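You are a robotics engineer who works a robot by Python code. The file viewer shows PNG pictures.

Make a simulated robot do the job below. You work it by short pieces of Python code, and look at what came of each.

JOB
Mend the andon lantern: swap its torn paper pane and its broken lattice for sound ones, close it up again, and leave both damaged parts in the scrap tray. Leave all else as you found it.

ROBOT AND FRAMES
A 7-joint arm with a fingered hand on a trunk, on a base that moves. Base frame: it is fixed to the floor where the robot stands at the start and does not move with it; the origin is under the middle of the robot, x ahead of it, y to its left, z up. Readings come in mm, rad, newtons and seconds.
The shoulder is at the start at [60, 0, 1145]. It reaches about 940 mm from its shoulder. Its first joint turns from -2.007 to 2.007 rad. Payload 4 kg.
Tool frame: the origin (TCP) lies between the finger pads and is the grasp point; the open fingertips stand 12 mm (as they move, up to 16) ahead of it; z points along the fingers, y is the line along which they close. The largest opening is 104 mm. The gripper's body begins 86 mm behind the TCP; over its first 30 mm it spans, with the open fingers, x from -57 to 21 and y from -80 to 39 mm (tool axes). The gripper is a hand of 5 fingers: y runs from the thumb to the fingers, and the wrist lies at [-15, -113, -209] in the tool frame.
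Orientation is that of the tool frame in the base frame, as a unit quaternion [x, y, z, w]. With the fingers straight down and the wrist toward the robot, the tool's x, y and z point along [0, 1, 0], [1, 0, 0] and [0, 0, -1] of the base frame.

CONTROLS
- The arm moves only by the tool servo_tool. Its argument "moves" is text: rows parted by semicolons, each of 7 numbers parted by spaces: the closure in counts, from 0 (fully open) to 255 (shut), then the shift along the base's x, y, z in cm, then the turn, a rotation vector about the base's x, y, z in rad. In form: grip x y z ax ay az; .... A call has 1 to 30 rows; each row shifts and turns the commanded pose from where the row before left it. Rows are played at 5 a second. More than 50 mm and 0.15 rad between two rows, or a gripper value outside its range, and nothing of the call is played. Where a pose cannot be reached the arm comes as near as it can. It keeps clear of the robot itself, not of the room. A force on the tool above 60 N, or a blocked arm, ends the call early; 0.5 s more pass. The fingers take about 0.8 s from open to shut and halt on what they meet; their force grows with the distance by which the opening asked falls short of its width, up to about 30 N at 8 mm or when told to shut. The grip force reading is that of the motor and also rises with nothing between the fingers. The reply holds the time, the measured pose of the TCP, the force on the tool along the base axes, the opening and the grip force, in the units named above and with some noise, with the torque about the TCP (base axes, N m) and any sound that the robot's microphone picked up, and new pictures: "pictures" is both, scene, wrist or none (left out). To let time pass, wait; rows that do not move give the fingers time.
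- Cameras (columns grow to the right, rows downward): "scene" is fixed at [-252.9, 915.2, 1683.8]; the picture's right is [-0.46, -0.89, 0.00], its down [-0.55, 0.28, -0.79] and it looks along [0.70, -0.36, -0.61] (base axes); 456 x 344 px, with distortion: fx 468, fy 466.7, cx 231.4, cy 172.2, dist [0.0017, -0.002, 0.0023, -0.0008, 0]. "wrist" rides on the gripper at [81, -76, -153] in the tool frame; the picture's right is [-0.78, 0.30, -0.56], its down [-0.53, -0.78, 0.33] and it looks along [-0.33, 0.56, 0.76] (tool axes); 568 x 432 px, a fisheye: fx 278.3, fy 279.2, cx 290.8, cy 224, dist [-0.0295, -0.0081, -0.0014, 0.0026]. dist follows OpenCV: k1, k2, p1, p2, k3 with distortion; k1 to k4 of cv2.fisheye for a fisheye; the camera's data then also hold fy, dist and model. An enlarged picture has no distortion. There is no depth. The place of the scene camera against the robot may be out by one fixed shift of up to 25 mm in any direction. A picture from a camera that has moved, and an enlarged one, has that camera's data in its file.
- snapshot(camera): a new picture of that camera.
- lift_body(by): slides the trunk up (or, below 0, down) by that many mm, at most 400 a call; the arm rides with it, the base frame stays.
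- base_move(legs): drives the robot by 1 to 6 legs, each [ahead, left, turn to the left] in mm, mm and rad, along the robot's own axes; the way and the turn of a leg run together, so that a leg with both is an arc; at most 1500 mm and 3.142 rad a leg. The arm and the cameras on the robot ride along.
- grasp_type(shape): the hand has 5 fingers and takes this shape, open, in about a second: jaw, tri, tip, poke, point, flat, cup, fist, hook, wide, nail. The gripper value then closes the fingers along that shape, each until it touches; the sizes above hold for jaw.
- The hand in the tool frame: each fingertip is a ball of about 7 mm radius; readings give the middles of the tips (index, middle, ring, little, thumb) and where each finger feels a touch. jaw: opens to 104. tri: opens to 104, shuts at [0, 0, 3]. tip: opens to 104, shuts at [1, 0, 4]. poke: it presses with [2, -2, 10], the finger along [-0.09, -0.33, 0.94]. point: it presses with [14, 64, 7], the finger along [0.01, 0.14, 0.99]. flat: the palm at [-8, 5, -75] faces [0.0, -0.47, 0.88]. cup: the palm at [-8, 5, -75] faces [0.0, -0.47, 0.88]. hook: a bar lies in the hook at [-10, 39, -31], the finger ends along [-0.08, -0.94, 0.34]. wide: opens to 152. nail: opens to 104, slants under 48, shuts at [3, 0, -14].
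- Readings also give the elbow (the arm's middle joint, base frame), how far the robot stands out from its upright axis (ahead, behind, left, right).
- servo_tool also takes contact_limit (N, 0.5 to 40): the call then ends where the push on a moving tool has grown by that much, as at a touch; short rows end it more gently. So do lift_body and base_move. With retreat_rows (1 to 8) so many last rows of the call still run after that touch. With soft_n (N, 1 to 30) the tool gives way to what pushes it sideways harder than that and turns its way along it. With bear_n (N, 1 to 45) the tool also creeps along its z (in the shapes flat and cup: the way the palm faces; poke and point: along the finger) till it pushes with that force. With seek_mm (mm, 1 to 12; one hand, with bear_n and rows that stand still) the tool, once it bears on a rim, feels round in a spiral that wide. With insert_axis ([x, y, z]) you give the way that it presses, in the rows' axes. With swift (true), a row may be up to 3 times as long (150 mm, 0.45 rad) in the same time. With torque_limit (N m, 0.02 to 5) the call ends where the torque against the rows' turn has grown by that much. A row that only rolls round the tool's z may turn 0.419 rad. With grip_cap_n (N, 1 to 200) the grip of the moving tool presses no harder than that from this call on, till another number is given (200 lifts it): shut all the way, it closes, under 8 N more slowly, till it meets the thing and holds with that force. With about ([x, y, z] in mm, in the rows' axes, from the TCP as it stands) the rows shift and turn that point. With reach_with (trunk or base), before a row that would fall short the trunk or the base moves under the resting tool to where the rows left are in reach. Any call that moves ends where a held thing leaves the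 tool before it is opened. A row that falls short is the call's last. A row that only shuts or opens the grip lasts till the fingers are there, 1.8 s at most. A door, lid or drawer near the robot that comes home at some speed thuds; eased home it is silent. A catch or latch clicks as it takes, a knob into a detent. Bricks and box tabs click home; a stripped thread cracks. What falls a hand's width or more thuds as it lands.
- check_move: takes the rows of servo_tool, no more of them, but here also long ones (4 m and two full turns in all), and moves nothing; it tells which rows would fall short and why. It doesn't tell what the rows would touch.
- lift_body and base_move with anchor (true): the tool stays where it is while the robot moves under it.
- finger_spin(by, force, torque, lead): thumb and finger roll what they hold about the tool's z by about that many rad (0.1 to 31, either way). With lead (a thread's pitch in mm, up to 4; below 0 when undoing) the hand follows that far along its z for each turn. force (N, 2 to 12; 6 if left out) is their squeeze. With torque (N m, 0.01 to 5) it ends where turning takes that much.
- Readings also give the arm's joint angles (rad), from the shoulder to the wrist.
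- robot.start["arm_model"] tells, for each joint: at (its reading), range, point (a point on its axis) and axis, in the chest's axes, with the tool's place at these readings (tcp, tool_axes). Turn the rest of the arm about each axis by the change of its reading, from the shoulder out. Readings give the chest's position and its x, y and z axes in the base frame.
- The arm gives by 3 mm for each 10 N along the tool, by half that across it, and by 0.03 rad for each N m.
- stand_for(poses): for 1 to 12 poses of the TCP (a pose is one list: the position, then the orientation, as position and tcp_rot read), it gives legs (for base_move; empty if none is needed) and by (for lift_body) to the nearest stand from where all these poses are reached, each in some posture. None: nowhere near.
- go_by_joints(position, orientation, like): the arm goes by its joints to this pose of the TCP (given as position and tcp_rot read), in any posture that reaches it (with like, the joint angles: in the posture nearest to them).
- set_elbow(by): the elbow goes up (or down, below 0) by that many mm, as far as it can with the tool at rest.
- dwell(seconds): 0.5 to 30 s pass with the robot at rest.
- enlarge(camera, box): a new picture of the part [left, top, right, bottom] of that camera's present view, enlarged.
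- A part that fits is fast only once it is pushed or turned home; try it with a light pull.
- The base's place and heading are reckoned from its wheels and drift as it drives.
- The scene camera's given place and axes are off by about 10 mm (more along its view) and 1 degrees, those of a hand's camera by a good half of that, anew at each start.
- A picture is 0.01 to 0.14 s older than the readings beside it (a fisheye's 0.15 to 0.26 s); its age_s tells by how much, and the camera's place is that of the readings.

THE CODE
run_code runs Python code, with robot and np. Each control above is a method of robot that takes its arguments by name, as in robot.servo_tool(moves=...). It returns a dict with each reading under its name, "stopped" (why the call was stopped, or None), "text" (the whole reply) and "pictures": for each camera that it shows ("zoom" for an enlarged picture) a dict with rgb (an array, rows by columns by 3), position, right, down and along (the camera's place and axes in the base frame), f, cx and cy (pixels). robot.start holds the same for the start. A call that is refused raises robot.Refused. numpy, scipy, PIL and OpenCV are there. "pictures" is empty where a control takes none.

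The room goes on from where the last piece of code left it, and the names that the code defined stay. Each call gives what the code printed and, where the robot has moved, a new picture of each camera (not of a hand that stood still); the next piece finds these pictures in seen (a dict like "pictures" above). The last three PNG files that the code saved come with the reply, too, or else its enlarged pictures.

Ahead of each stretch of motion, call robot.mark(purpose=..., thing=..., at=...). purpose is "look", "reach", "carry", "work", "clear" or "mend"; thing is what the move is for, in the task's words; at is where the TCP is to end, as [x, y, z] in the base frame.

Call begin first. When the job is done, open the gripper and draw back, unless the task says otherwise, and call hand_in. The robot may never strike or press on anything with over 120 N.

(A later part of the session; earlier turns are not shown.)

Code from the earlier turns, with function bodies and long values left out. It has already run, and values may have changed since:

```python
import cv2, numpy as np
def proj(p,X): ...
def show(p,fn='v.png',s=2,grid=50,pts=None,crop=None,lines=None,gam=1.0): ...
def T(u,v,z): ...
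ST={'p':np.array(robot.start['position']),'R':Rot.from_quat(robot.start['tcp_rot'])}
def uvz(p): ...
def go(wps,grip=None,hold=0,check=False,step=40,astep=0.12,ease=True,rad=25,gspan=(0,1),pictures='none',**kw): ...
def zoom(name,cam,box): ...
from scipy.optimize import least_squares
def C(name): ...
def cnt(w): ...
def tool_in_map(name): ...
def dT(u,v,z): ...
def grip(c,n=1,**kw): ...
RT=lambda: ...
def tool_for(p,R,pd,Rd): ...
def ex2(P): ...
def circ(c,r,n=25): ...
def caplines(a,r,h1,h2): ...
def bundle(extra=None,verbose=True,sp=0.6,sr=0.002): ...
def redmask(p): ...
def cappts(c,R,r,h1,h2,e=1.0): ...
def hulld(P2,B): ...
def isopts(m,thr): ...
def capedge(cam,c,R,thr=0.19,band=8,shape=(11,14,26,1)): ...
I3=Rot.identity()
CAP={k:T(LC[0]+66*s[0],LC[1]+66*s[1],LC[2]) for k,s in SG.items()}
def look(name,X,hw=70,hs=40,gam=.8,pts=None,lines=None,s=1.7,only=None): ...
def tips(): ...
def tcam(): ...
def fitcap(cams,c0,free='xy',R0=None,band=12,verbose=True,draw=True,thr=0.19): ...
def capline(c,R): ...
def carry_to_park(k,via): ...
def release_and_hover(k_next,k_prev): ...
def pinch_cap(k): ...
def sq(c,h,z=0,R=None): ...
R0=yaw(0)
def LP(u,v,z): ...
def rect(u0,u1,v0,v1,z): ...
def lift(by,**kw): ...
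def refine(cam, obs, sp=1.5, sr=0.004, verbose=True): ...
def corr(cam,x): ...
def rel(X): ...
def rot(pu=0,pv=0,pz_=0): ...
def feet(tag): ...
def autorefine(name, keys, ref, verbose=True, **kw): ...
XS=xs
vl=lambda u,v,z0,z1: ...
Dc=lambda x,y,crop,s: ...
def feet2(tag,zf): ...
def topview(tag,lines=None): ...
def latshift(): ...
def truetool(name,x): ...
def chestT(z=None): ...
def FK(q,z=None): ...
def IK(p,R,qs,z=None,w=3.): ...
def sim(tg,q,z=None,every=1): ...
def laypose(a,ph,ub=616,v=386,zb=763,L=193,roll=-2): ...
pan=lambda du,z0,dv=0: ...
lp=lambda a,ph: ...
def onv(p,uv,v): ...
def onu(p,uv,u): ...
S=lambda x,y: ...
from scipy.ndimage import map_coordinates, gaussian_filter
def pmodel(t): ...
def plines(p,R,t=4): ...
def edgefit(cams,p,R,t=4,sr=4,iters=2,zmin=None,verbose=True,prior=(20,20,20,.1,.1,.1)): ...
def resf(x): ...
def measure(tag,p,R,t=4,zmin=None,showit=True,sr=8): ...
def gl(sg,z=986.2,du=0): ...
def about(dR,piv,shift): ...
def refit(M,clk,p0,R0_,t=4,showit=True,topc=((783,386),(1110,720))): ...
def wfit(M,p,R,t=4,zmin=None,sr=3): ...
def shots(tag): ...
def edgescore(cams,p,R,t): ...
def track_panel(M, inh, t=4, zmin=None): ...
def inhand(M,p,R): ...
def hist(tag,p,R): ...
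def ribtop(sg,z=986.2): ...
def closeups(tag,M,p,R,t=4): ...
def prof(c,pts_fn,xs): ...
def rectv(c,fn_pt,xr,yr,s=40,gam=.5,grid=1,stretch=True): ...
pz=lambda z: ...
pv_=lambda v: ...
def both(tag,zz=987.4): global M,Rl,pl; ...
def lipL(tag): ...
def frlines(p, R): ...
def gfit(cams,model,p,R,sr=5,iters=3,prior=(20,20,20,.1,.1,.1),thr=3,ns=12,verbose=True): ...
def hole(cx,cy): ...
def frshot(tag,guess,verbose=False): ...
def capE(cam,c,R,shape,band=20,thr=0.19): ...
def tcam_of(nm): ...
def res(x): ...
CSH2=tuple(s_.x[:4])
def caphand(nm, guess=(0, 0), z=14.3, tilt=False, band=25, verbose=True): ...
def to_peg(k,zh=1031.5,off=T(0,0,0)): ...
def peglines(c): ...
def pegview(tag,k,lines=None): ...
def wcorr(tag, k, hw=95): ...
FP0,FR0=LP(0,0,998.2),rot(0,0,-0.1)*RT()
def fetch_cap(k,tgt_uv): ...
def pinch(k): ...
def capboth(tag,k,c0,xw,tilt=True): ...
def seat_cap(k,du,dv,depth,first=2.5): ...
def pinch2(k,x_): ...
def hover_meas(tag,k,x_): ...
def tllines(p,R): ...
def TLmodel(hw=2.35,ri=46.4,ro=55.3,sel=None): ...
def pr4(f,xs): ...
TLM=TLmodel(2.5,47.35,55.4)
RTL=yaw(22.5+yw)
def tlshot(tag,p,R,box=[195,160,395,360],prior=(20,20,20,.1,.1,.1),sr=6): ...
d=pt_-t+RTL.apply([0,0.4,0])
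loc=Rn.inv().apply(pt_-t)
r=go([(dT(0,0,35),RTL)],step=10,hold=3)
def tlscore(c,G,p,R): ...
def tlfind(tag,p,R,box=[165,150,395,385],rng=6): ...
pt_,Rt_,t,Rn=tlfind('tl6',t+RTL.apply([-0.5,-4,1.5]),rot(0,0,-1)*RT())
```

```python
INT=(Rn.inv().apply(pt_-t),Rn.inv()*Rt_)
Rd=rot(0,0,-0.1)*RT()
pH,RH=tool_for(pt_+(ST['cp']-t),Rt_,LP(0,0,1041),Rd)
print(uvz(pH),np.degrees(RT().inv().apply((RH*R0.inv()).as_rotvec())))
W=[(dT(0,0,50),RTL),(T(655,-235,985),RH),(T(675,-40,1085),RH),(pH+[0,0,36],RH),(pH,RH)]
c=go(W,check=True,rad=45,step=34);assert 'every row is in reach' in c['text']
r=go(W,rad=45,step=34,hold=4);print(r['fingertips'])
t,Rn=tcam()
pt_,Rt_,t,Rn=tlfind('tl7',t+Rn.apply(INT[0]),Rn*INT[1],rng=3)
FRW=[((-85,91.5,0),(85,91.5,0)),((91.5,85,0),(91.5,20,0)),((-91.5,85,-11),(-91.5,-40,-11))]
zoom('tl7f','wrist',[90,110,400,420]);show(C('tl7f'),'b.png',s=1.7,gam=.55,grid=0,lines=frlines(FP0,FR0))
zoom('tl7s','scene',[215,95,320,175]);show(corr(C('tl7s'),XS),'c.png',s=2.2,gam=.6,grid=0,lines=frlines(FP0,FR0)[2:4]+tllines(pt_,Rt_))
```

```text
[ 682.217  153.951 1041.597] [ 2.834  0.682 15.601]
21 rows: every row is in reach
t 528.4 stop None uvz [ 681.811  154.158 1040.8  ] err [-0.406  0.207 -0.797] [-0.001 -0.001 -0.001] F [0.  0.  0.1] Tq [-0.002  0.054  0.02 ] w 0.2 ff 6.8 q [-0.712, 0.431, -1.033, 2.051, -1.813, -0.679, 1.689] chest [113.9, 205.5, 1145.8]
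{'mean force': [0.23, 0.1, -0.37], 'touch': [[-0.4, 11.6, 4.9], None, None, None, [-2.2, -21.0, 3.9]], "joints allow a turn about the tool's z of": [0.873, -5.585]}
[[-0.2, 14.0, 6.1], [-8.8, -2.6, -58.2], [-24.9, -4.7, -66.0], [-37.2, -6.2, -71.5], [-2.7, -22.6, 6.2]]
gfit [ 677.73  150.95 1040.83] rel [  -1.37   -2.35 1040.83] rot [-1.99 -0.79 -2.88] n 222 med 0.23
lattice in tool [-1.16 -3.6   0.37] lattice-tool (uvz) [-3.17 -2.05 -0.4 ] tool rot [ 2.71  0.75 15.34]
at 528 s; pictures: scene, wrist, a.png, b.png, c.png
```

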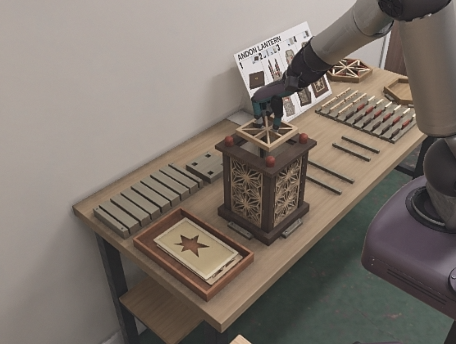

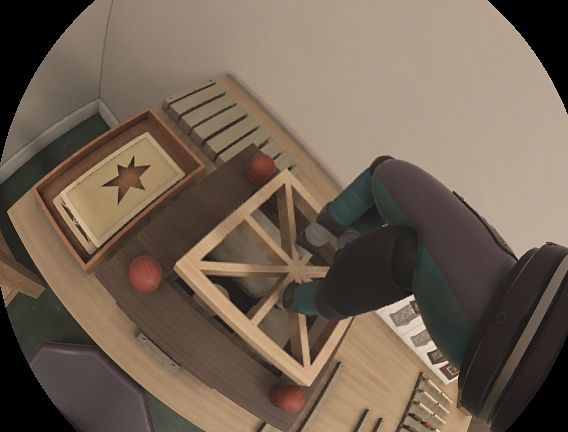

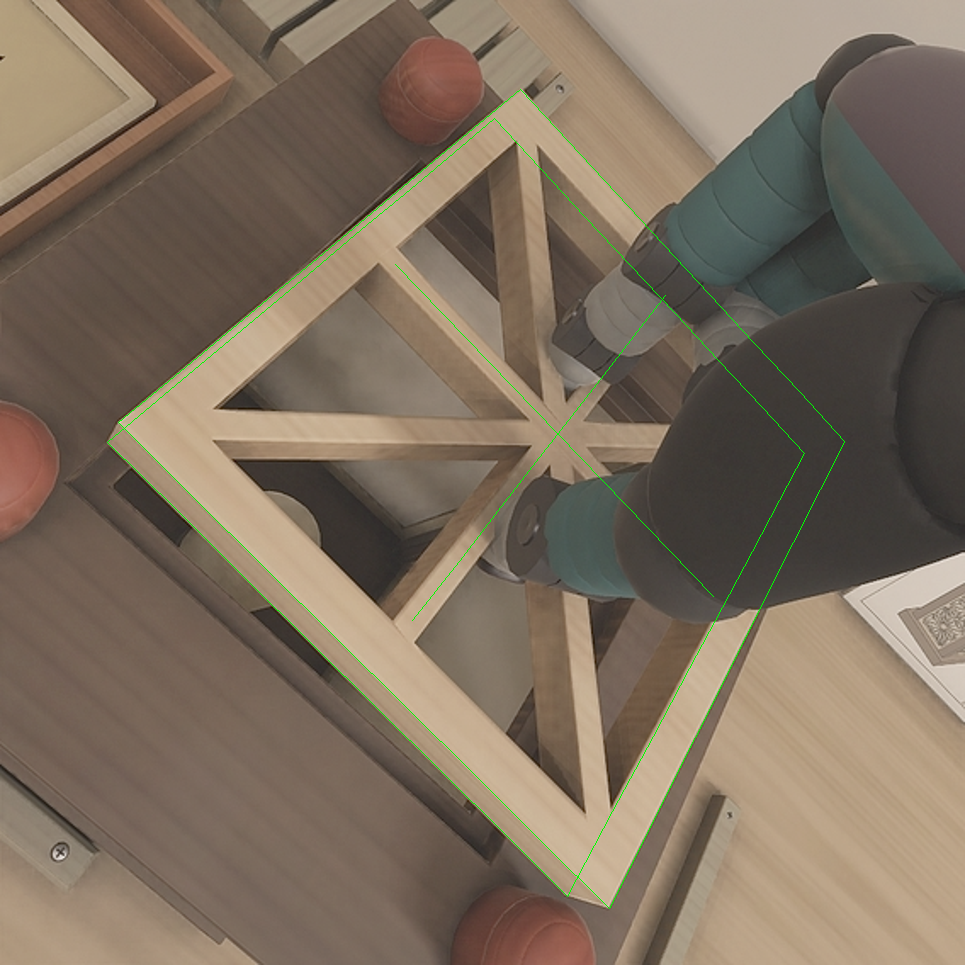

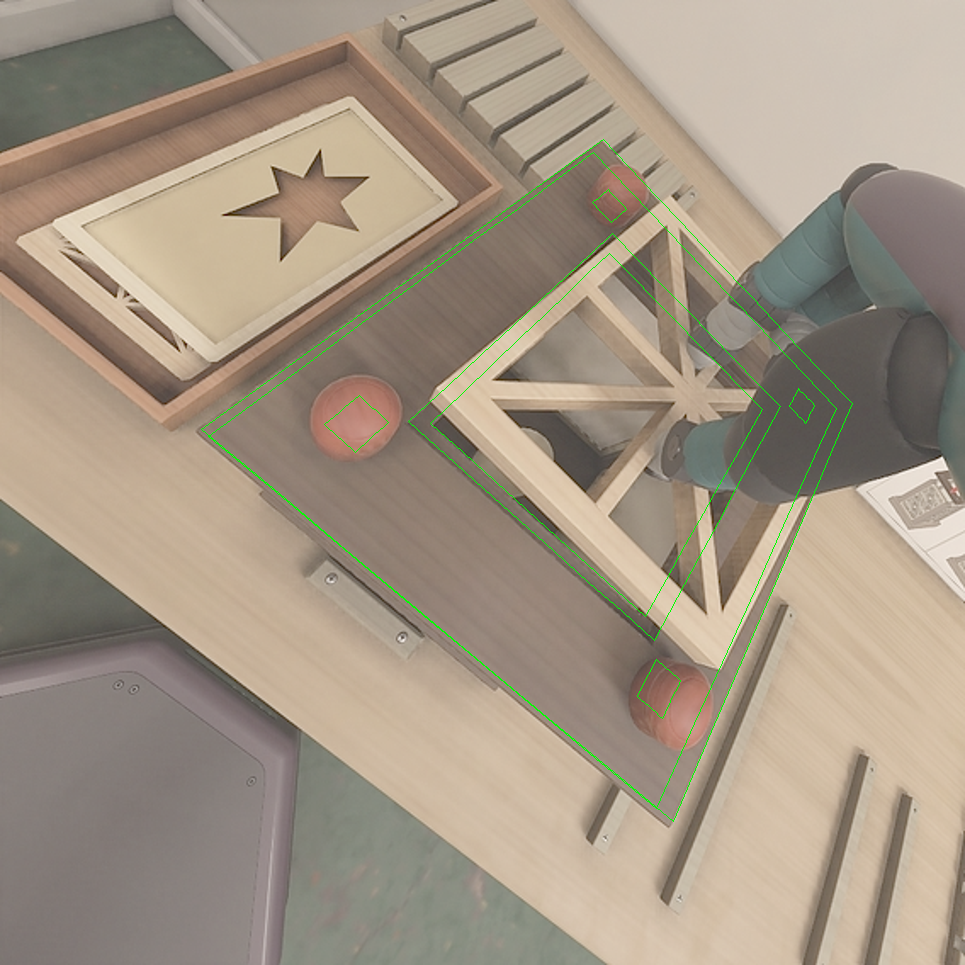

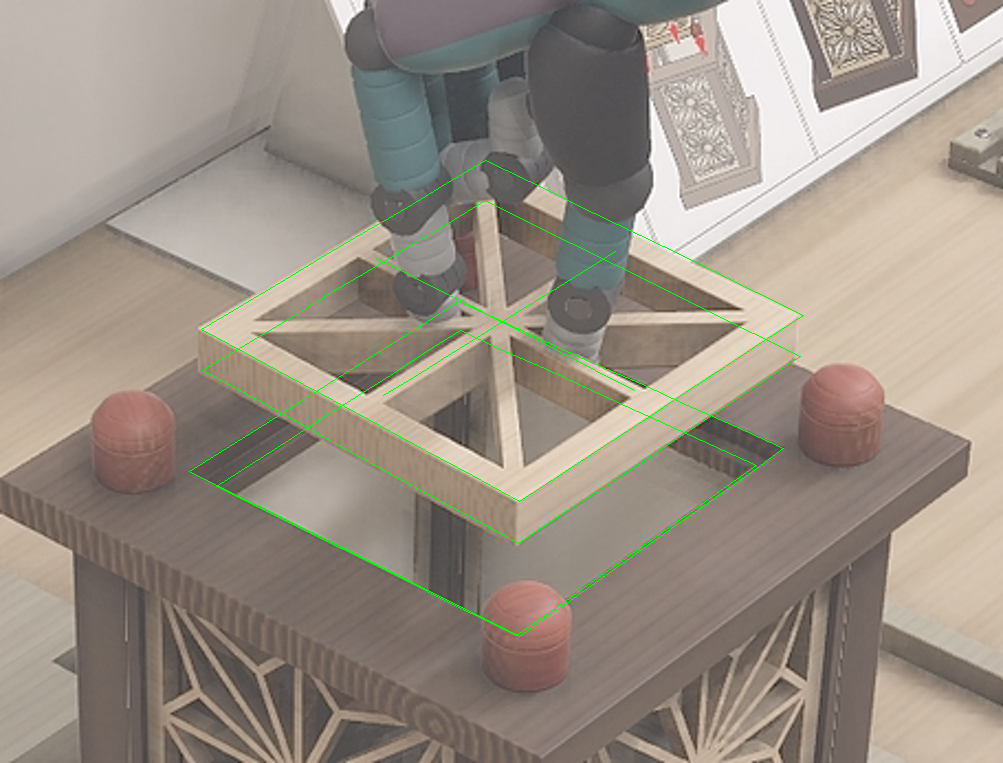

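```python
FRS3=[((-85,91.5,-11),(85,91.5,-11)),((-91.5,85,-11),(-91.5,-85,-11)),((-85,91.5,0),(85,91.5,0)),((91.5,88,0),(91.5,70,0)),((-88,-91.5,0),(-72,-91.5,0)),((-91.5,85,0),(-91.5,-85,0))]
FRW=[((-85,91.5,0),(85,91.5,0)),((91.5,88,0),(91.5,78,0)),((-91.5,85,-11),(-91.5,-85,-11)),((-88,-91.5,0),(-76,-91.5,0)),((-56,45,0),(-56,-45,0))]
def tlmeas(tag,p,R,find=True,frw=FRW):
    pw,Rw,t,Rn=tlfind(tag,p,R,rng=1.5) if find else tlshot(tag,p,R,box=[165,150,395,385])
    zoom(tag+'s','scene',[208,105,325,193]);cS=corr(C(tag+'s'),XS)
    fp,fR=gfit([cS],FRS3,FP0,FR0,sr=3,iters=2,prior=(3,3,.002,.0001,.0001,.02))
    zoom(tag+'f','wrist',[70,110,400,431]);fw,fRw=gfit([C(tag+'f')],frw,fp,fR,sr=6,iters=3,ns=16,thr=2.5,prior=(5,5,1,.001,.001,.01))
    xw=np.r_[fp-fw,0,0,0]
    q,S=gfit([corr(C(tag),xw),cS],TLM,pw+xw[:3],Rw,sr=3,iters=3,thr=8)
    q2,S2=gfit([cS],TLM,q,S,sr=3,iters=2,thr=8,prior=(3,3,.002,.01,.01,.02))
    b=q+S.apply([0,0,-13]);print('joint: bottom centre - frame',(uvz(b)-uvz(fp)).round(2),'rot',np.degrees((fR.inv()*S).as_rotvec()).round(2))
    print('wrist: bottom centre - frame',(uvz(pw+Rw.apply([0,0,-13]))-uvz(fw)).round(2),'rot',np.degrees((fRw.inv()*Rw).as_rotvec()).round(2))
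    show(cS,'b.png',s=2.4,gam=.6,grid=0,lines=frlines(fp,fR)[:3]+tllines(q,S)[:2]);show(cS,'c.png',s=2.4,gam=.6,grid=0)
    return q,S,fp,fR,(Rn.inv().apply(pw-t),Rn.inv()*Rw)
INT=(Rn.inv().apply(pt_-t),Rn.inv()*Rt_)
q_,S_,fp,fR,INT=tlmeas('tl7b',pt_,Rt_,find=False)
pA,RA=tool_for(q_,S_,fp+[0,0,1035-fp[2]],fR);pB=pA+[0,0,-(1035-fp[2])+16.2]
print(uvz(pA),uvz(pB))
assert np.linalg.norm(pA-ST['cp'])<12
r=go([(pA,RA),(pB,RA)],step=7,astep=0.05,rad=3,hold=3)
t,Rn=tcam()
q_,S_,fp,fR,INT=tlmeas('tl8',t+Rn.apply(INT[0]),Rn*INT[1])
```

```text
gfit [ 677.72  150.95 1040.83] rel [  -1.38   -2.35 1040.83] rot [-1.98 -0.78 -2.88] n 223 med 0.23
lattice in tool [-1.16 -3.6   0.37] lattice-tool (uvz) [-3.17 -2.05 -0.4 ] tool rot [ 2.71  0.75 15.34]
gfit [679.03 153.5  998.2 ] rel [ -0.07   0.2  998.2 ] rot [-0.   -0.   -0.15] n 60 med 0.28
gfit [677.46 153.6  998.79] rel [ -1.64   0.3  998.79] rot [-0.01  0.02 -0.33] n 48 med 0.1
gfit [ 679.23  150.82 1040.26] rel [   0.13   -2.48 1040.26] rot [-1.92 -0.83 -2.86] n 501 med 0.25
gfit [ 678.95  150.69 1040.26] rel [  -0.15   -2.61 1040.26] rot [-1.92 -1.08 -2.69] n 278 med 0.23
joint: bottom centre - frame [ 0.38 -3.11 29.07] rot [-1.91 -0.83 -2.71]
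wrist: bottom centre - frame [ 0.43 -3.1  29.05] rot [-1.97 -0.8  -2.55]
[ 681.887  156.718 1036.399] [ 681.887  156.718 1015.799]
t 530.4 stop None uvz [ 682.976  156.501 1016.9  ] err [ 1.089 -0.217  1.101] [ 0.001 -0.003 -0.005] F [ 0.473 -1.34  -0.7  ] Tq [-0.015  0.016 -0.01 ] w 0.2 ff 7.0 q [-0.611, 0.501, -0.953, 2.051, -1.702, -0.744, 1.559] chest [114.0, 205.5, 1145.8]
{'mean force': [0.25, 0.0, -0.28], 'touch': [[-0.4, 12.1, 3.6], None, None, None, [-1.9, -21.1, 3.8]], "joints allow a turn about the tool's z of": [0.873, -5.585]}
gfit [ 677.28  152.99 1016.86] rel [  -1.82   -0.31 1016.86] rot [-0.03 -0.04 -0.23] n 220 med 0.12
lattice in tool [-1.12 -3.61  0.33] lattice-tool (uvz) [-3.1  -2.16 -0.38] tool rot [ 4.7   1.33 17.96]
gfit [679.05 153.45 998.2 ] rel [ -0.05   0.15 998.2 ] rot [-0.   -0.   -0.15] n 60 med 0.26
gfit [ 677.84  156.48 1003.98] rel [  -1.26    3.18 1003.98] rot [-0.    0.01 -0.25] n 54 med 0.14
gfit [ 678.54  149.95 1010.98] rel [  -0.56   -3.35 1010.98] rot [-0.13 -0.13 -0.24] n 291 med 0.24
gfit [ 682.62  147.55 1010.98] rel [   3.52   -5.75 1010.98] rot [-0.28 -0.54 -0.16] n 285 med 0.15
joint: bottom centre - frame [-0.48 -3.53 -0.22] rot [-0.13 -0.13 -0.08]
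wrist: bottom centre - frame [-0.55 -3.5  -0.12] rot [-0.03 -0.06  0.02]
at 530 s; pictures: scene, wrist, a.png, b.png, c.png
```

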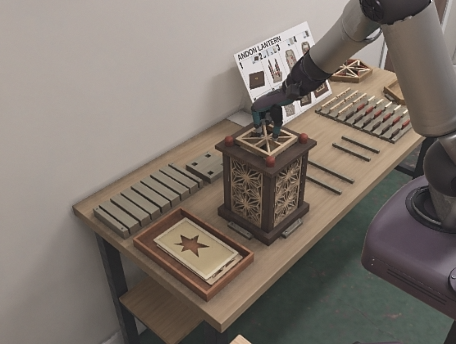

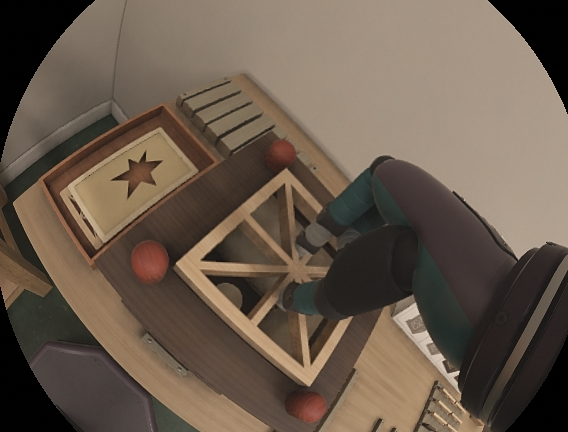

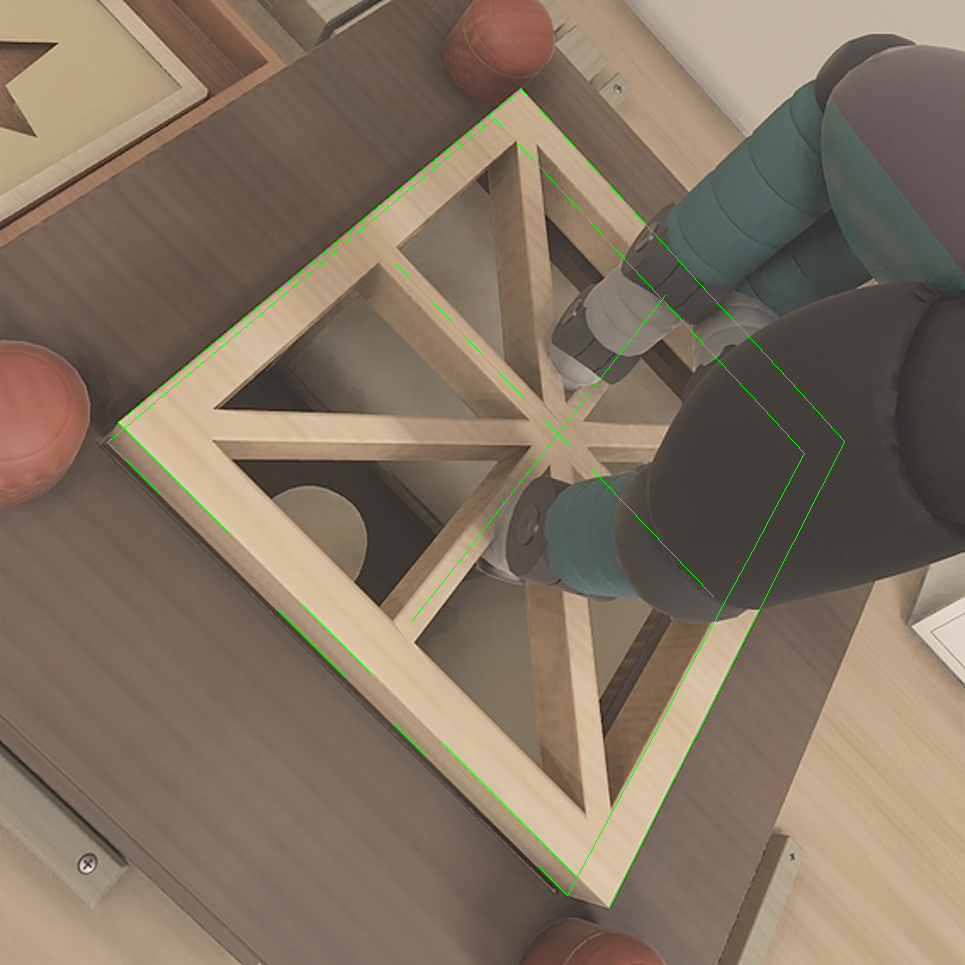

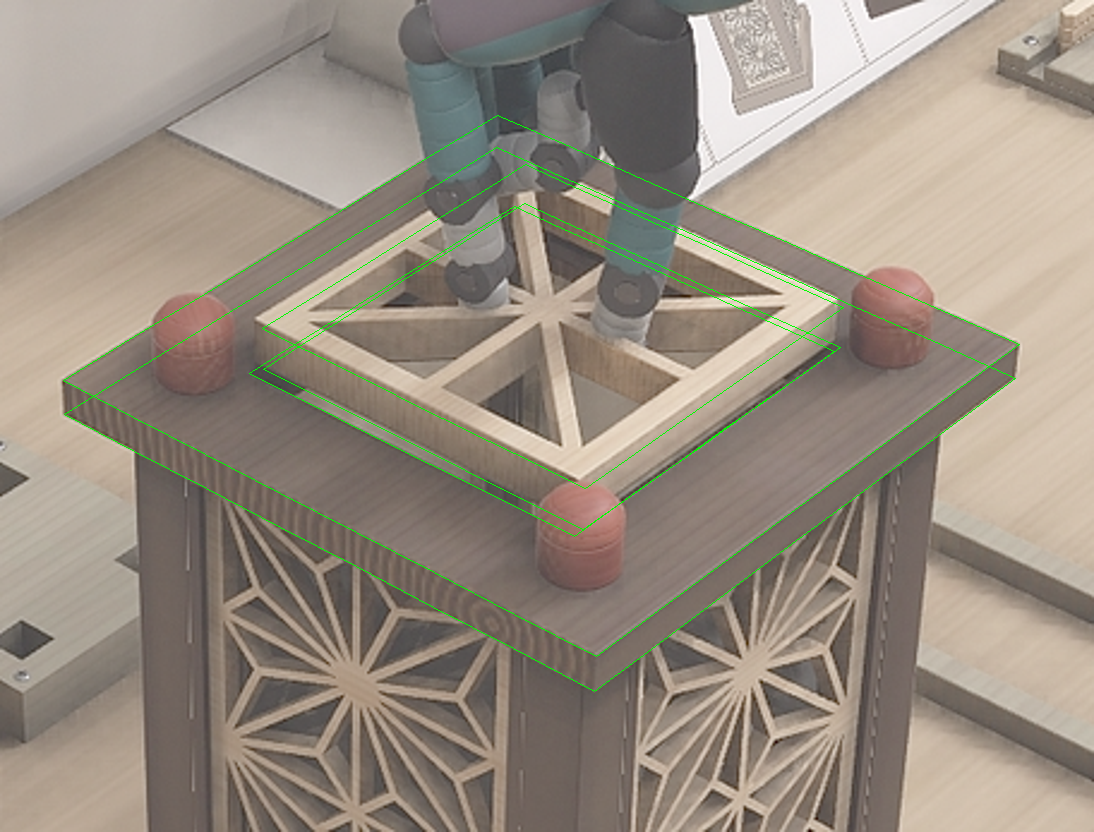

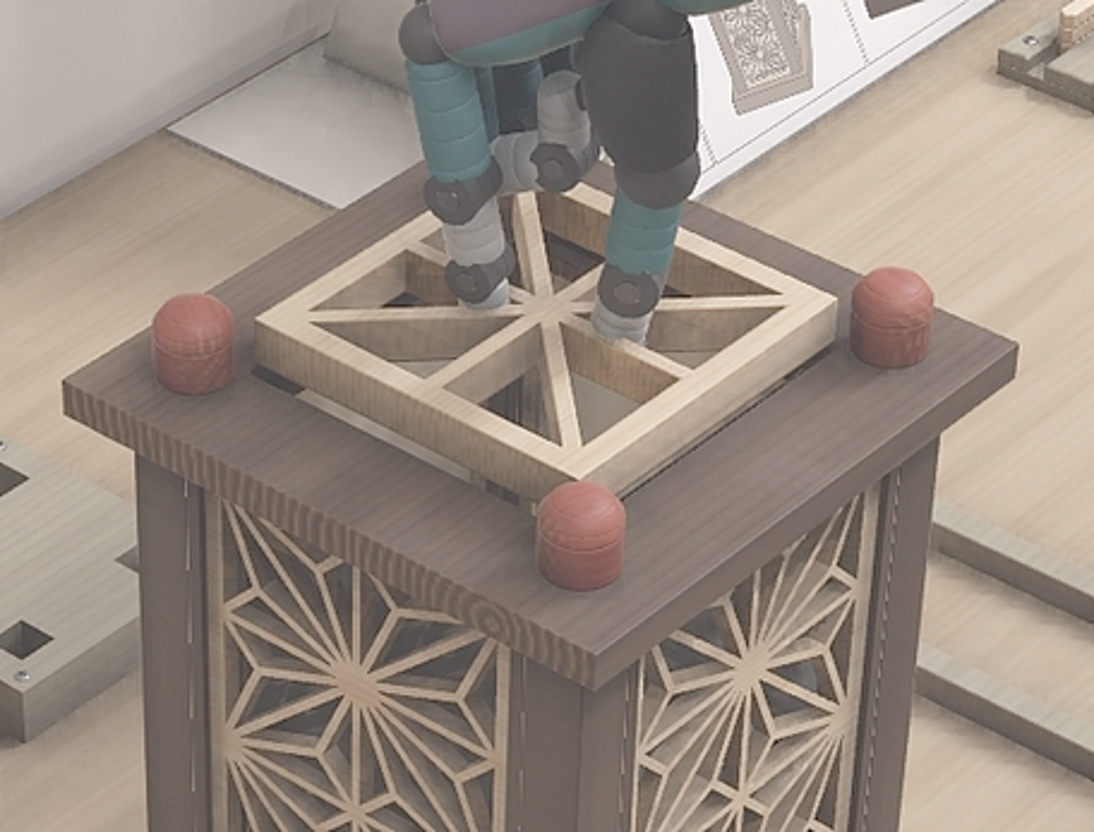

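```python
FRW2=[((-85,91.5,0),(85,91.5,0)),((91.5,88,0),(91.5,80,0)),((-91.5,85,-11),(-91.5,-85,-11)),((-88,-91.5,0),(0,-91.5,0))]
t,Rn=tcam_of('tl8');pw,Rw=t+Rn.apply(INT[0]),Rn*INT[1]
fw,fRw=gfit([C('tl8f')],FRW2,fp+T(-1.3,0,1.2),fR,sr=4,iters=3,ns=16,thr=2.5,prior=(5,5,1,.001,.001,.01))
print('wrist: bottom - frame',(uvz(pw+Rw.apply([0,0,-13]))-uvz(fw)).round(2),np.degrees((fRw.inv()*Rw).as_rotvec()).round(2))
show(C('tl8f'),'a.png',s=1.8,gam=.5,grid=0,lines=frlines(fw,fRw)[:3])
cS=corr(C('tl8s'),XS)
q_,S_=gfit([corr(C('tl8'),np.r_[fp-fw,0,0,0]),cS],TLM,pw+fp-fw,Rw,sr=4,iters=4,thr=8)
print('joint: bottom - frame',(uvz(q_+S_.apply([0,0,-13]))-uvz(fp)).round(2),np.degrees((fR.inv()*S_).as_rotvec()).round(2))
show(cS,'b.png',s=2.4,gam=.6,grid=0,lines=frlines(fp,fR)[2:3]+tllines(q_,S_)[:2])
zoom('tl8c','wrist',[165,245,205,285]);show(C('tl8c'),'c.png',s=1.5,gam=.4,grid=0,lines=frlines(fw,fRw)[2:3]+tllines(pw,Rw)[:2])
```

```text
gfit [ 677.3   154.33 1000.82] rel [  -1.8     1.03 1000.82] rot [-0.01  0.01 -0.14] n 34 med 0.19
wrist: bottom - frame [-0.01 -1.35  3.04] [-0.02 -0.05 -0.08]
gfit [ 678.89  152.16 1014.65] rel [  -0.21   -1.14 1014.65] rot [ 0.   -0.07 -0.23] n 507 med 0.25
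joint: bottom - frame [-0.14 -1.29  3.45] [ 0.   -0.07 -0.08]
at 530 s; pictures: a.png, b.png, c.png
```

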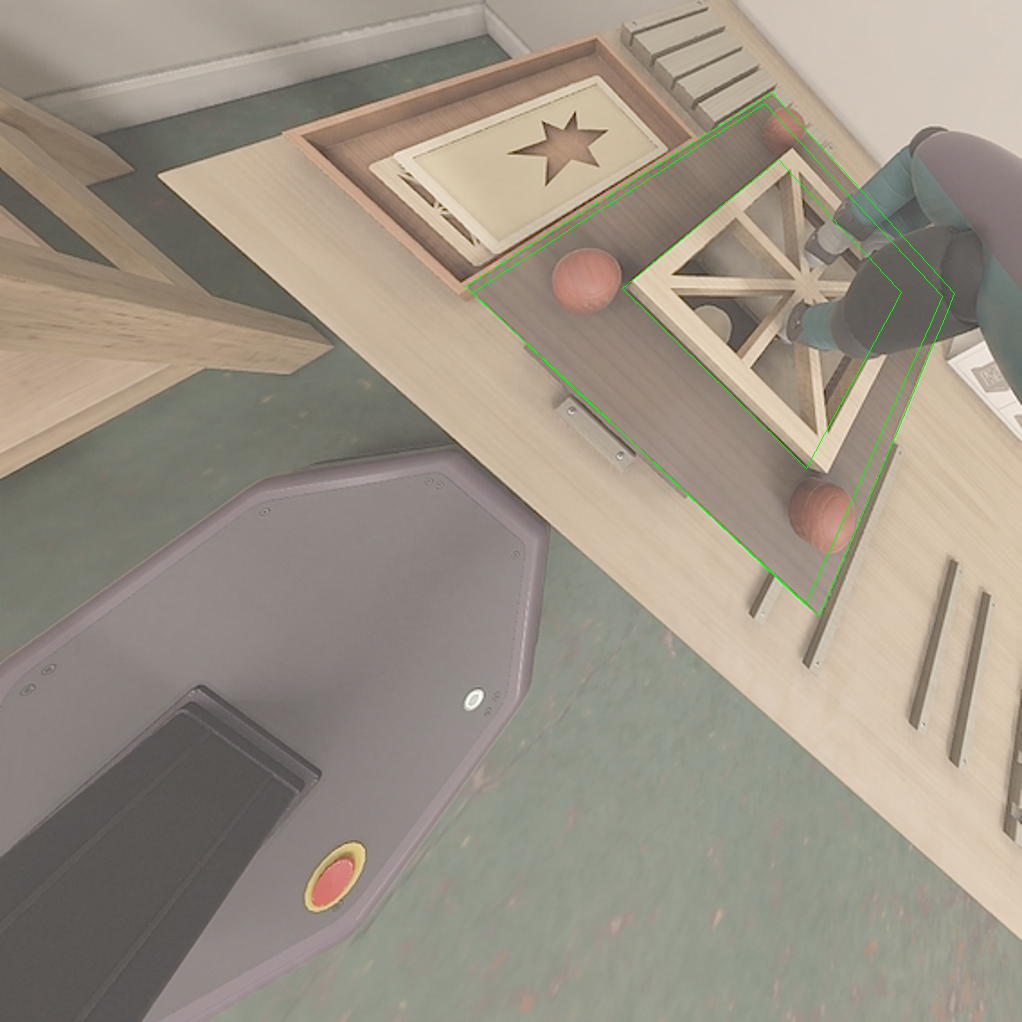

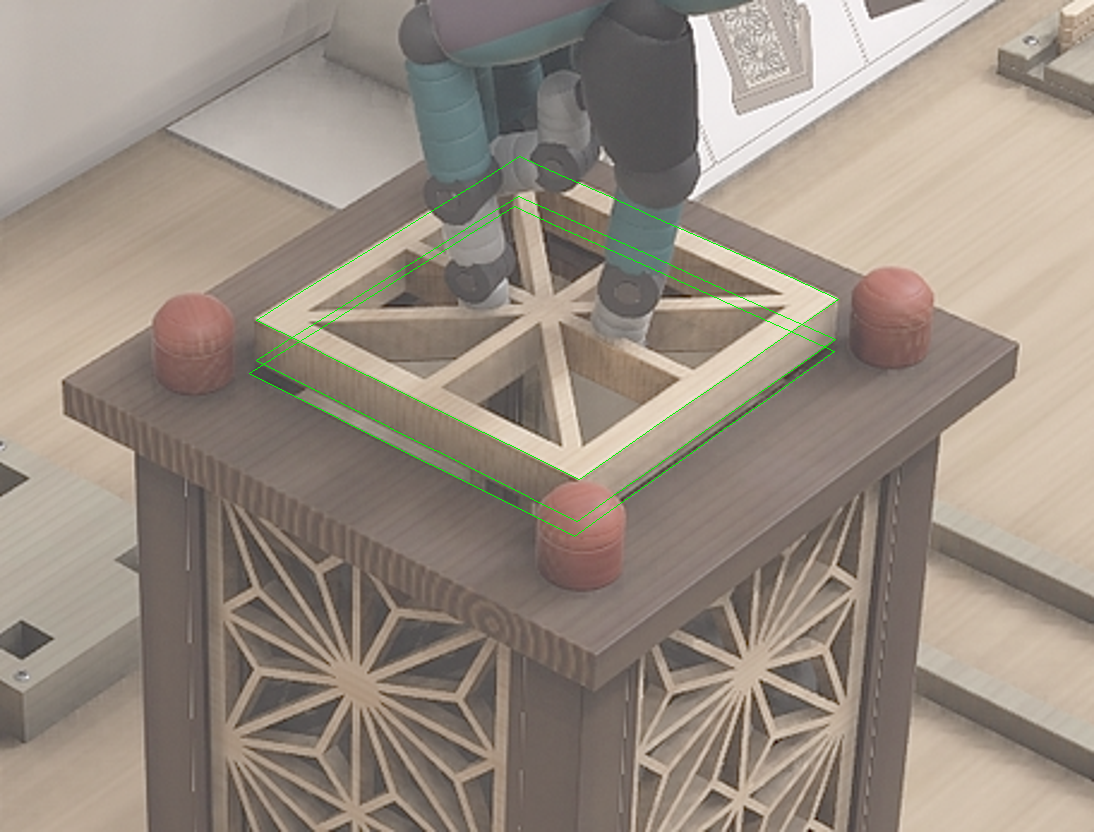

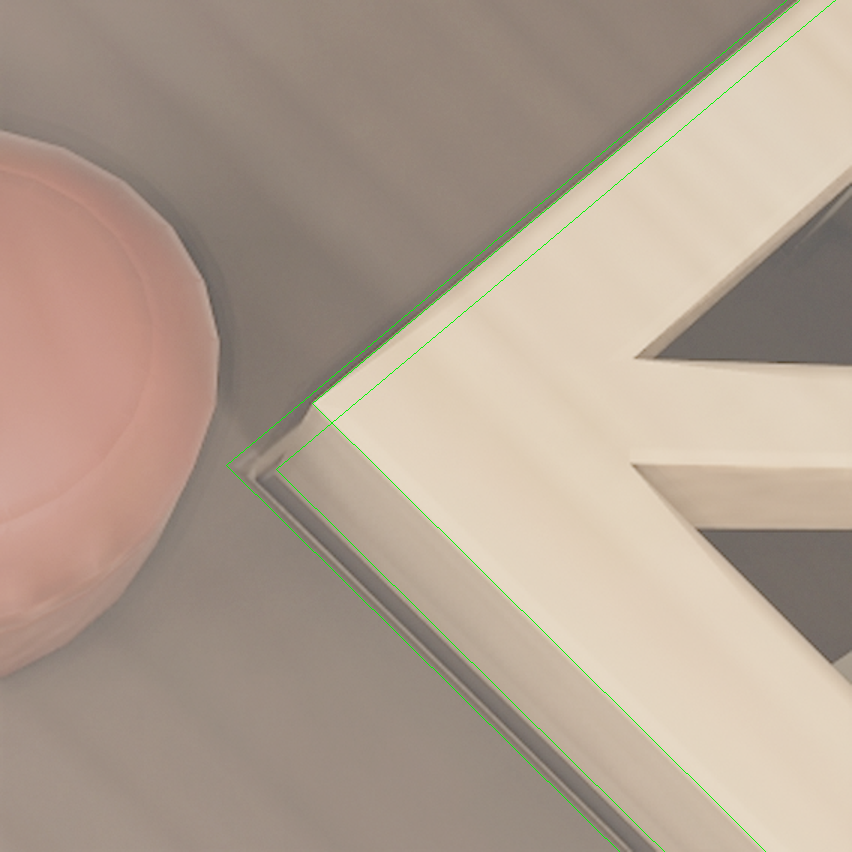

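```python
def tlmeas2(tag):
    global INT
    t,Rn=tcam();pw,Rw,t,Rn=tlshot(tag,t+Rn.apply(INT[0]),Rn*INT[1],box=[165,150,395,385],sr=7);INT=(Rn.inv().apply(pw-t),Rn.inv()*Rw)
    zoom(tag+'s','scene',[208,105,325,193]);cS=corr(C(tag+'s'),XS)
    fp,fR=gfit([cS],FRS3,FP0,FR0,sr=3,iters=2,prior=(3,3,.002,.0001,.0001,.02),verbose=False)
    zoom(tag+'f','wrist',[70,110,400,431])
    fw,fRw=gfit([C(tag+'f')],FRW2,fp+T(-1.3,0.3,1.2),fR,sr=5,iters=3,ns=16,thr=2.5,prior=(5,5,1,.001,.001,.01))
    a=uvz(pw+Rw.apply([0,0,-13]))-uvz(fw)
    q,S=gfit([corr(C(tag),np.r_[fp-fw,0,0,0]),cS],TLM,pw+fp-fw,Rw,sr=4,iters=4,thr=8,verbose=False)
    b=uvz(q+S.apply([0,0,-13]))-uvz(fp);an=np.degrees((fR.inv()*S).as_rotvec())
    print('wrist',a.round(2),'joint',b.round(2),'rot',an.round(2))
    show(cS,'b.png',s=2.2,gam=.6,grid=0);return (a+b)/2,an
r=go([(dT(0.1,1.3,-1.0),ST['cR'])],hold=2)
e,an=tlmeas2('tl9')
if max(abs(e[0]),abs(e[1]))+abs(an[2])<0.55 and max(abs(an[0]),abs(an[1]))<0.8:
    r=lift(-float(e[2]+5.6),contact_limit=2.5)
    e,an=tlmeas2('tl10')
```

```text
t 531.3 stop None uvz [ 681.145  157.907 1015.1  ] err [-0.843 -0.111  0.301] [ 0.001 -0.003 -0.005] F [-0.384 -0.18   0.4  ] Tq [0.038 0.018 0.01 ] w 0.2 ff 6.8 q [-0.613, 0.501, -0.951, 2.054, -1.696, -0.74, 1.555] chest [114.0, 205.5, 1145.8]
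{'mean force': [-0.13, -0.28, -0.03], 'touch': [[-0.5, 12.1, 3.6], None, None, None, [-1.9, -21.2, 4.1]], "joints allow a turn about the tool's z of": [0.873, -5.585]}
gfit [ 678.03  154.65 1014.83] rel [  -1.07    1.35 1014.83] rot [ 0.03 -0.1  -0.21] n 219 med 0.03
lattice in tool [-1.14 -3.61  0.34] lattice-tool (uvz) [-3.09 -2.17 -0.4 ] tool rot [ 4.74  1.25 17.99]
gfit [ 677.45  156.21 1004.34] rel [  -1.65    2.91 1004.34] rot [-0.01  0.01  0.62] n 37 med 0.27
wrist [ 0.6  -1.56 -2.52] joint [ 0.49 -1.54 -2.43] rot [ 0.14  0.03 -0.07]
at 531 s; pictures: scene, wrist, a.png, b.png
```

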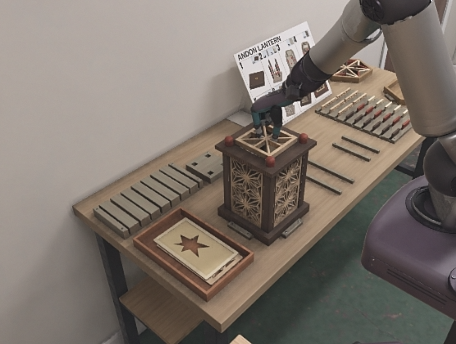

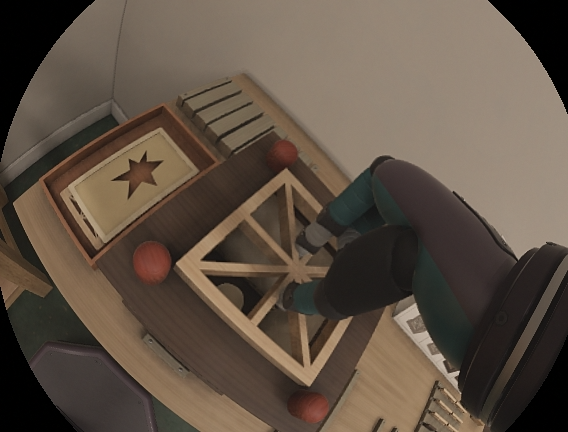

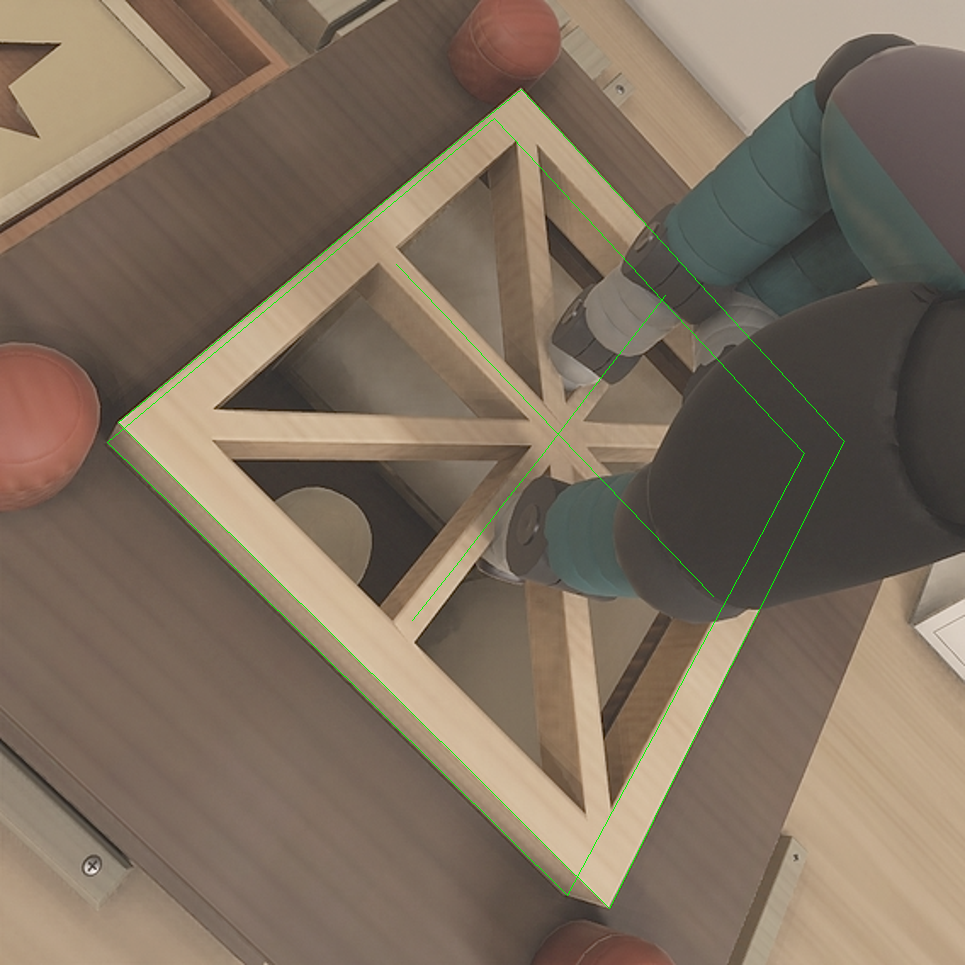

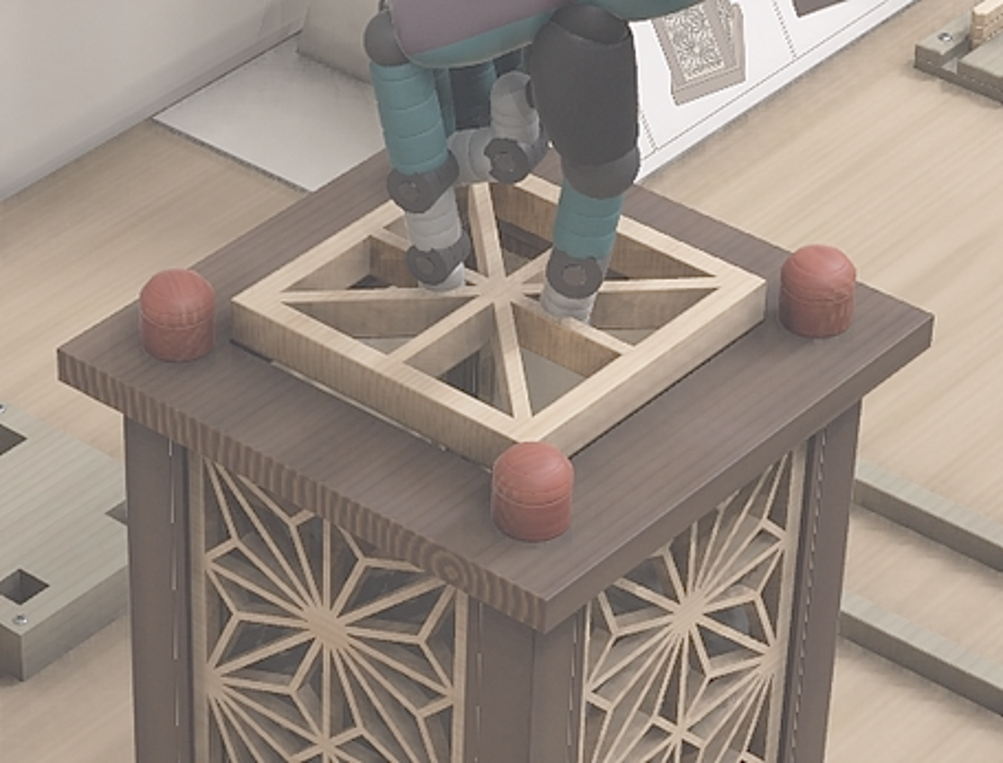

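```python
cS=corr(C('tl9s'),XS)
for zz in (1013.2,1013.7):
    q9,S9=gfit([cS],TLM,fp+[0,0,zz-fp[2]],S_,sr=4,iters=3,thr=8,prior=(3,3,.0005,.002,.002,.02),verbose=False);print('scene',(uvz(q9)-uvz(fp)).round(2),np.degrees((fR.inv()*S9).as_rotvec()).round(2))
# camera motion between the two wrist pictures from the three caps, in the lattice's frame
def capsfit(nm,pl_):
    c=C(nm);ks=['FL','NL','NR'];x=np.zeros(3)
    for bd in (14,5):
        E=[capE(c,CAP[k_]+T(*x),I3,CSH2,band=bd) for k_ in ks]
        x=least_squares(lambda x:np.concatenate([hulld(proj(c,cappts(CAP[k_]+T(*x),I3,*CSH2)),B) for k_,B in zip(ks,E)]),x,loss='cauchy',f_scale=.7).x
    return uvz(pl_)-uvz(LP(0,0,998.7))-x
o=[]
for nm in ('tl8','tl9'):
    t,Rn=tcam_of(nm);o.append(capsfit(nm+'f',t+Rn.apply(INT[0])));print(nm,o[-1].round(2))
print('moved',(o[1]-o[0]).round(2))
```

```text
scene [-0.4  -0.01 15.  ] [-0.06 -0.32 -0.04]
scene [-0.86  0.58 15.5 ] [-0.04 -0.27 -0.06]
tl8 [-0.38 -0.77 14.76]
tl9 [-0.91  0.49 13.88]
moved [-0.52  1.26 -0.88]
at 531 s; pictures: none, as the robot has not moved
```

```python
r=go([(dT(0.55,-0.1,-0.4),ST['cR'])],hold=2)
def tlmeas3(tag):
    global INT
    t,Rn=tcam();pw,Rw,t,Rn=tlshot(tag,t+Rn.apply(INT[0]),Rn*INT[1],box=[165,150,395,385],sr=7);INT=(Rn.inv().apply(pw-t),Rn.inv()*Rw)
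    zoom(tag+'f','wrist',[70,110,400,431]);t,Rn=tcam_of(tag+'f')
    e=capsfit(tag+'f',t+Rn.apply(INT[0]))-o[0]+np.array([-0.1,-1.25,3.3]);an=np.degrees((fR.inv()*Rw).as_rotvec())
    zoom(tag+'s','scene',[208,105,325,193]);cS=corr(C(tag+'s'),XS)
    q9,S9=gfit([cS],TLM,fp+[0,0,13+e[2]],Rw,sr=4,iters=3,thr=8,prior=(3,3,.0005,.004,.004,.02),verbose=False)
    print('by caps',e.round(2),'rot',an.round(2),'scene',(uvz(q9)-uvz(fp)).round(2));show(cS,'b.png',s=2.2,gam=.6,grid=0);return e,an
e,an=tlmeas3('tl10')
if max(abs(e[0]),abs(e[1]))+abs(an[2])<0.55 and max(abs(an[0]),abs(an[1]))<0.8:
    r=lift(-float(e[2]+5.4),contact_limit=2.5)
    e,an=tlmeas3('tl11')
```

```text
t 532.2 stop None uvz [ 680.309  157.359 1013.4  ] err [-2.229 -0.56  -0.999] [ 0.001 -0.003 -0.005] F [-0.368  0.452  0.4  ] Tq [ 0.003 -0.022  0.02 ] w 0.2 ff 6.6 q [-0.609, 0.504, -0.948, 2.053, -1.693, -0.742, 1.553] chest [114.0, 205.5, 1145.8]
{'mean force': [0.29, 0.32, 0.05], 'touch': [[0.2, 12.1, 4.3], None, None, None, [-1.8, -21.0, 4.3]], "joints allow a turn about the tool's z of": [0.873, -5.585]}
gfit [ 679.72  154.07 1013.84] rel [   0.62    0.77 1013.84] rot [-0.01 -0.05 -0.23] n 220 med 0.05
lattice in tool [-1.15 -3.6   0.31] lattice-tool (uvz) [-3.08 -2.17 -0.38] tool rot [ 4.69  1.28 17.97]
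by caps [ 0.34 -0.07  1.4 ] rot [-0.01 -0.05 -0.07] scene [ 0.5  -0.36 14.4 ]
t 533.4 stop the force on the tool changed by as much as was asked; the commanded pose is now the measured one uvz [ 683.008  157.766 1009.9  ] err [0. 0. 0.] [0. 0. 0.] F [-0.512 -0.24   1.   ] Tq [0.143 0.012 0.01 ] w 0.2 ff 6.8 q [-0.62, 0.511, -0.967, 2.047, -1.693, -0.757, 1.559] chest [114.0, 205.3, 1140.2]
{'touch': [[-0.1, 11.8, 4.4], None, None, None, [-2.1, -21.4, 3.8]]}
gfit [ 680.04  153.27 1011.03] rel [   0.94   -0.03 1011.03] rot [ 3.06  0.24 -0.17] n 220 med 0.23
lattice in tool [-1.32 -3.95  0.1 ] lattice-tool (uvz) [-3.35 -2.47 -0.19] tool rot [ 4.83  1.12 18.02]
by caps [ 0.5  -0.35 -2.23] rot [ 3.06  0.25 -0.02] scene [ 1.23 -1.24 10.77]
at 533 s; pictures: scene, wrist, a.png, b.png
```

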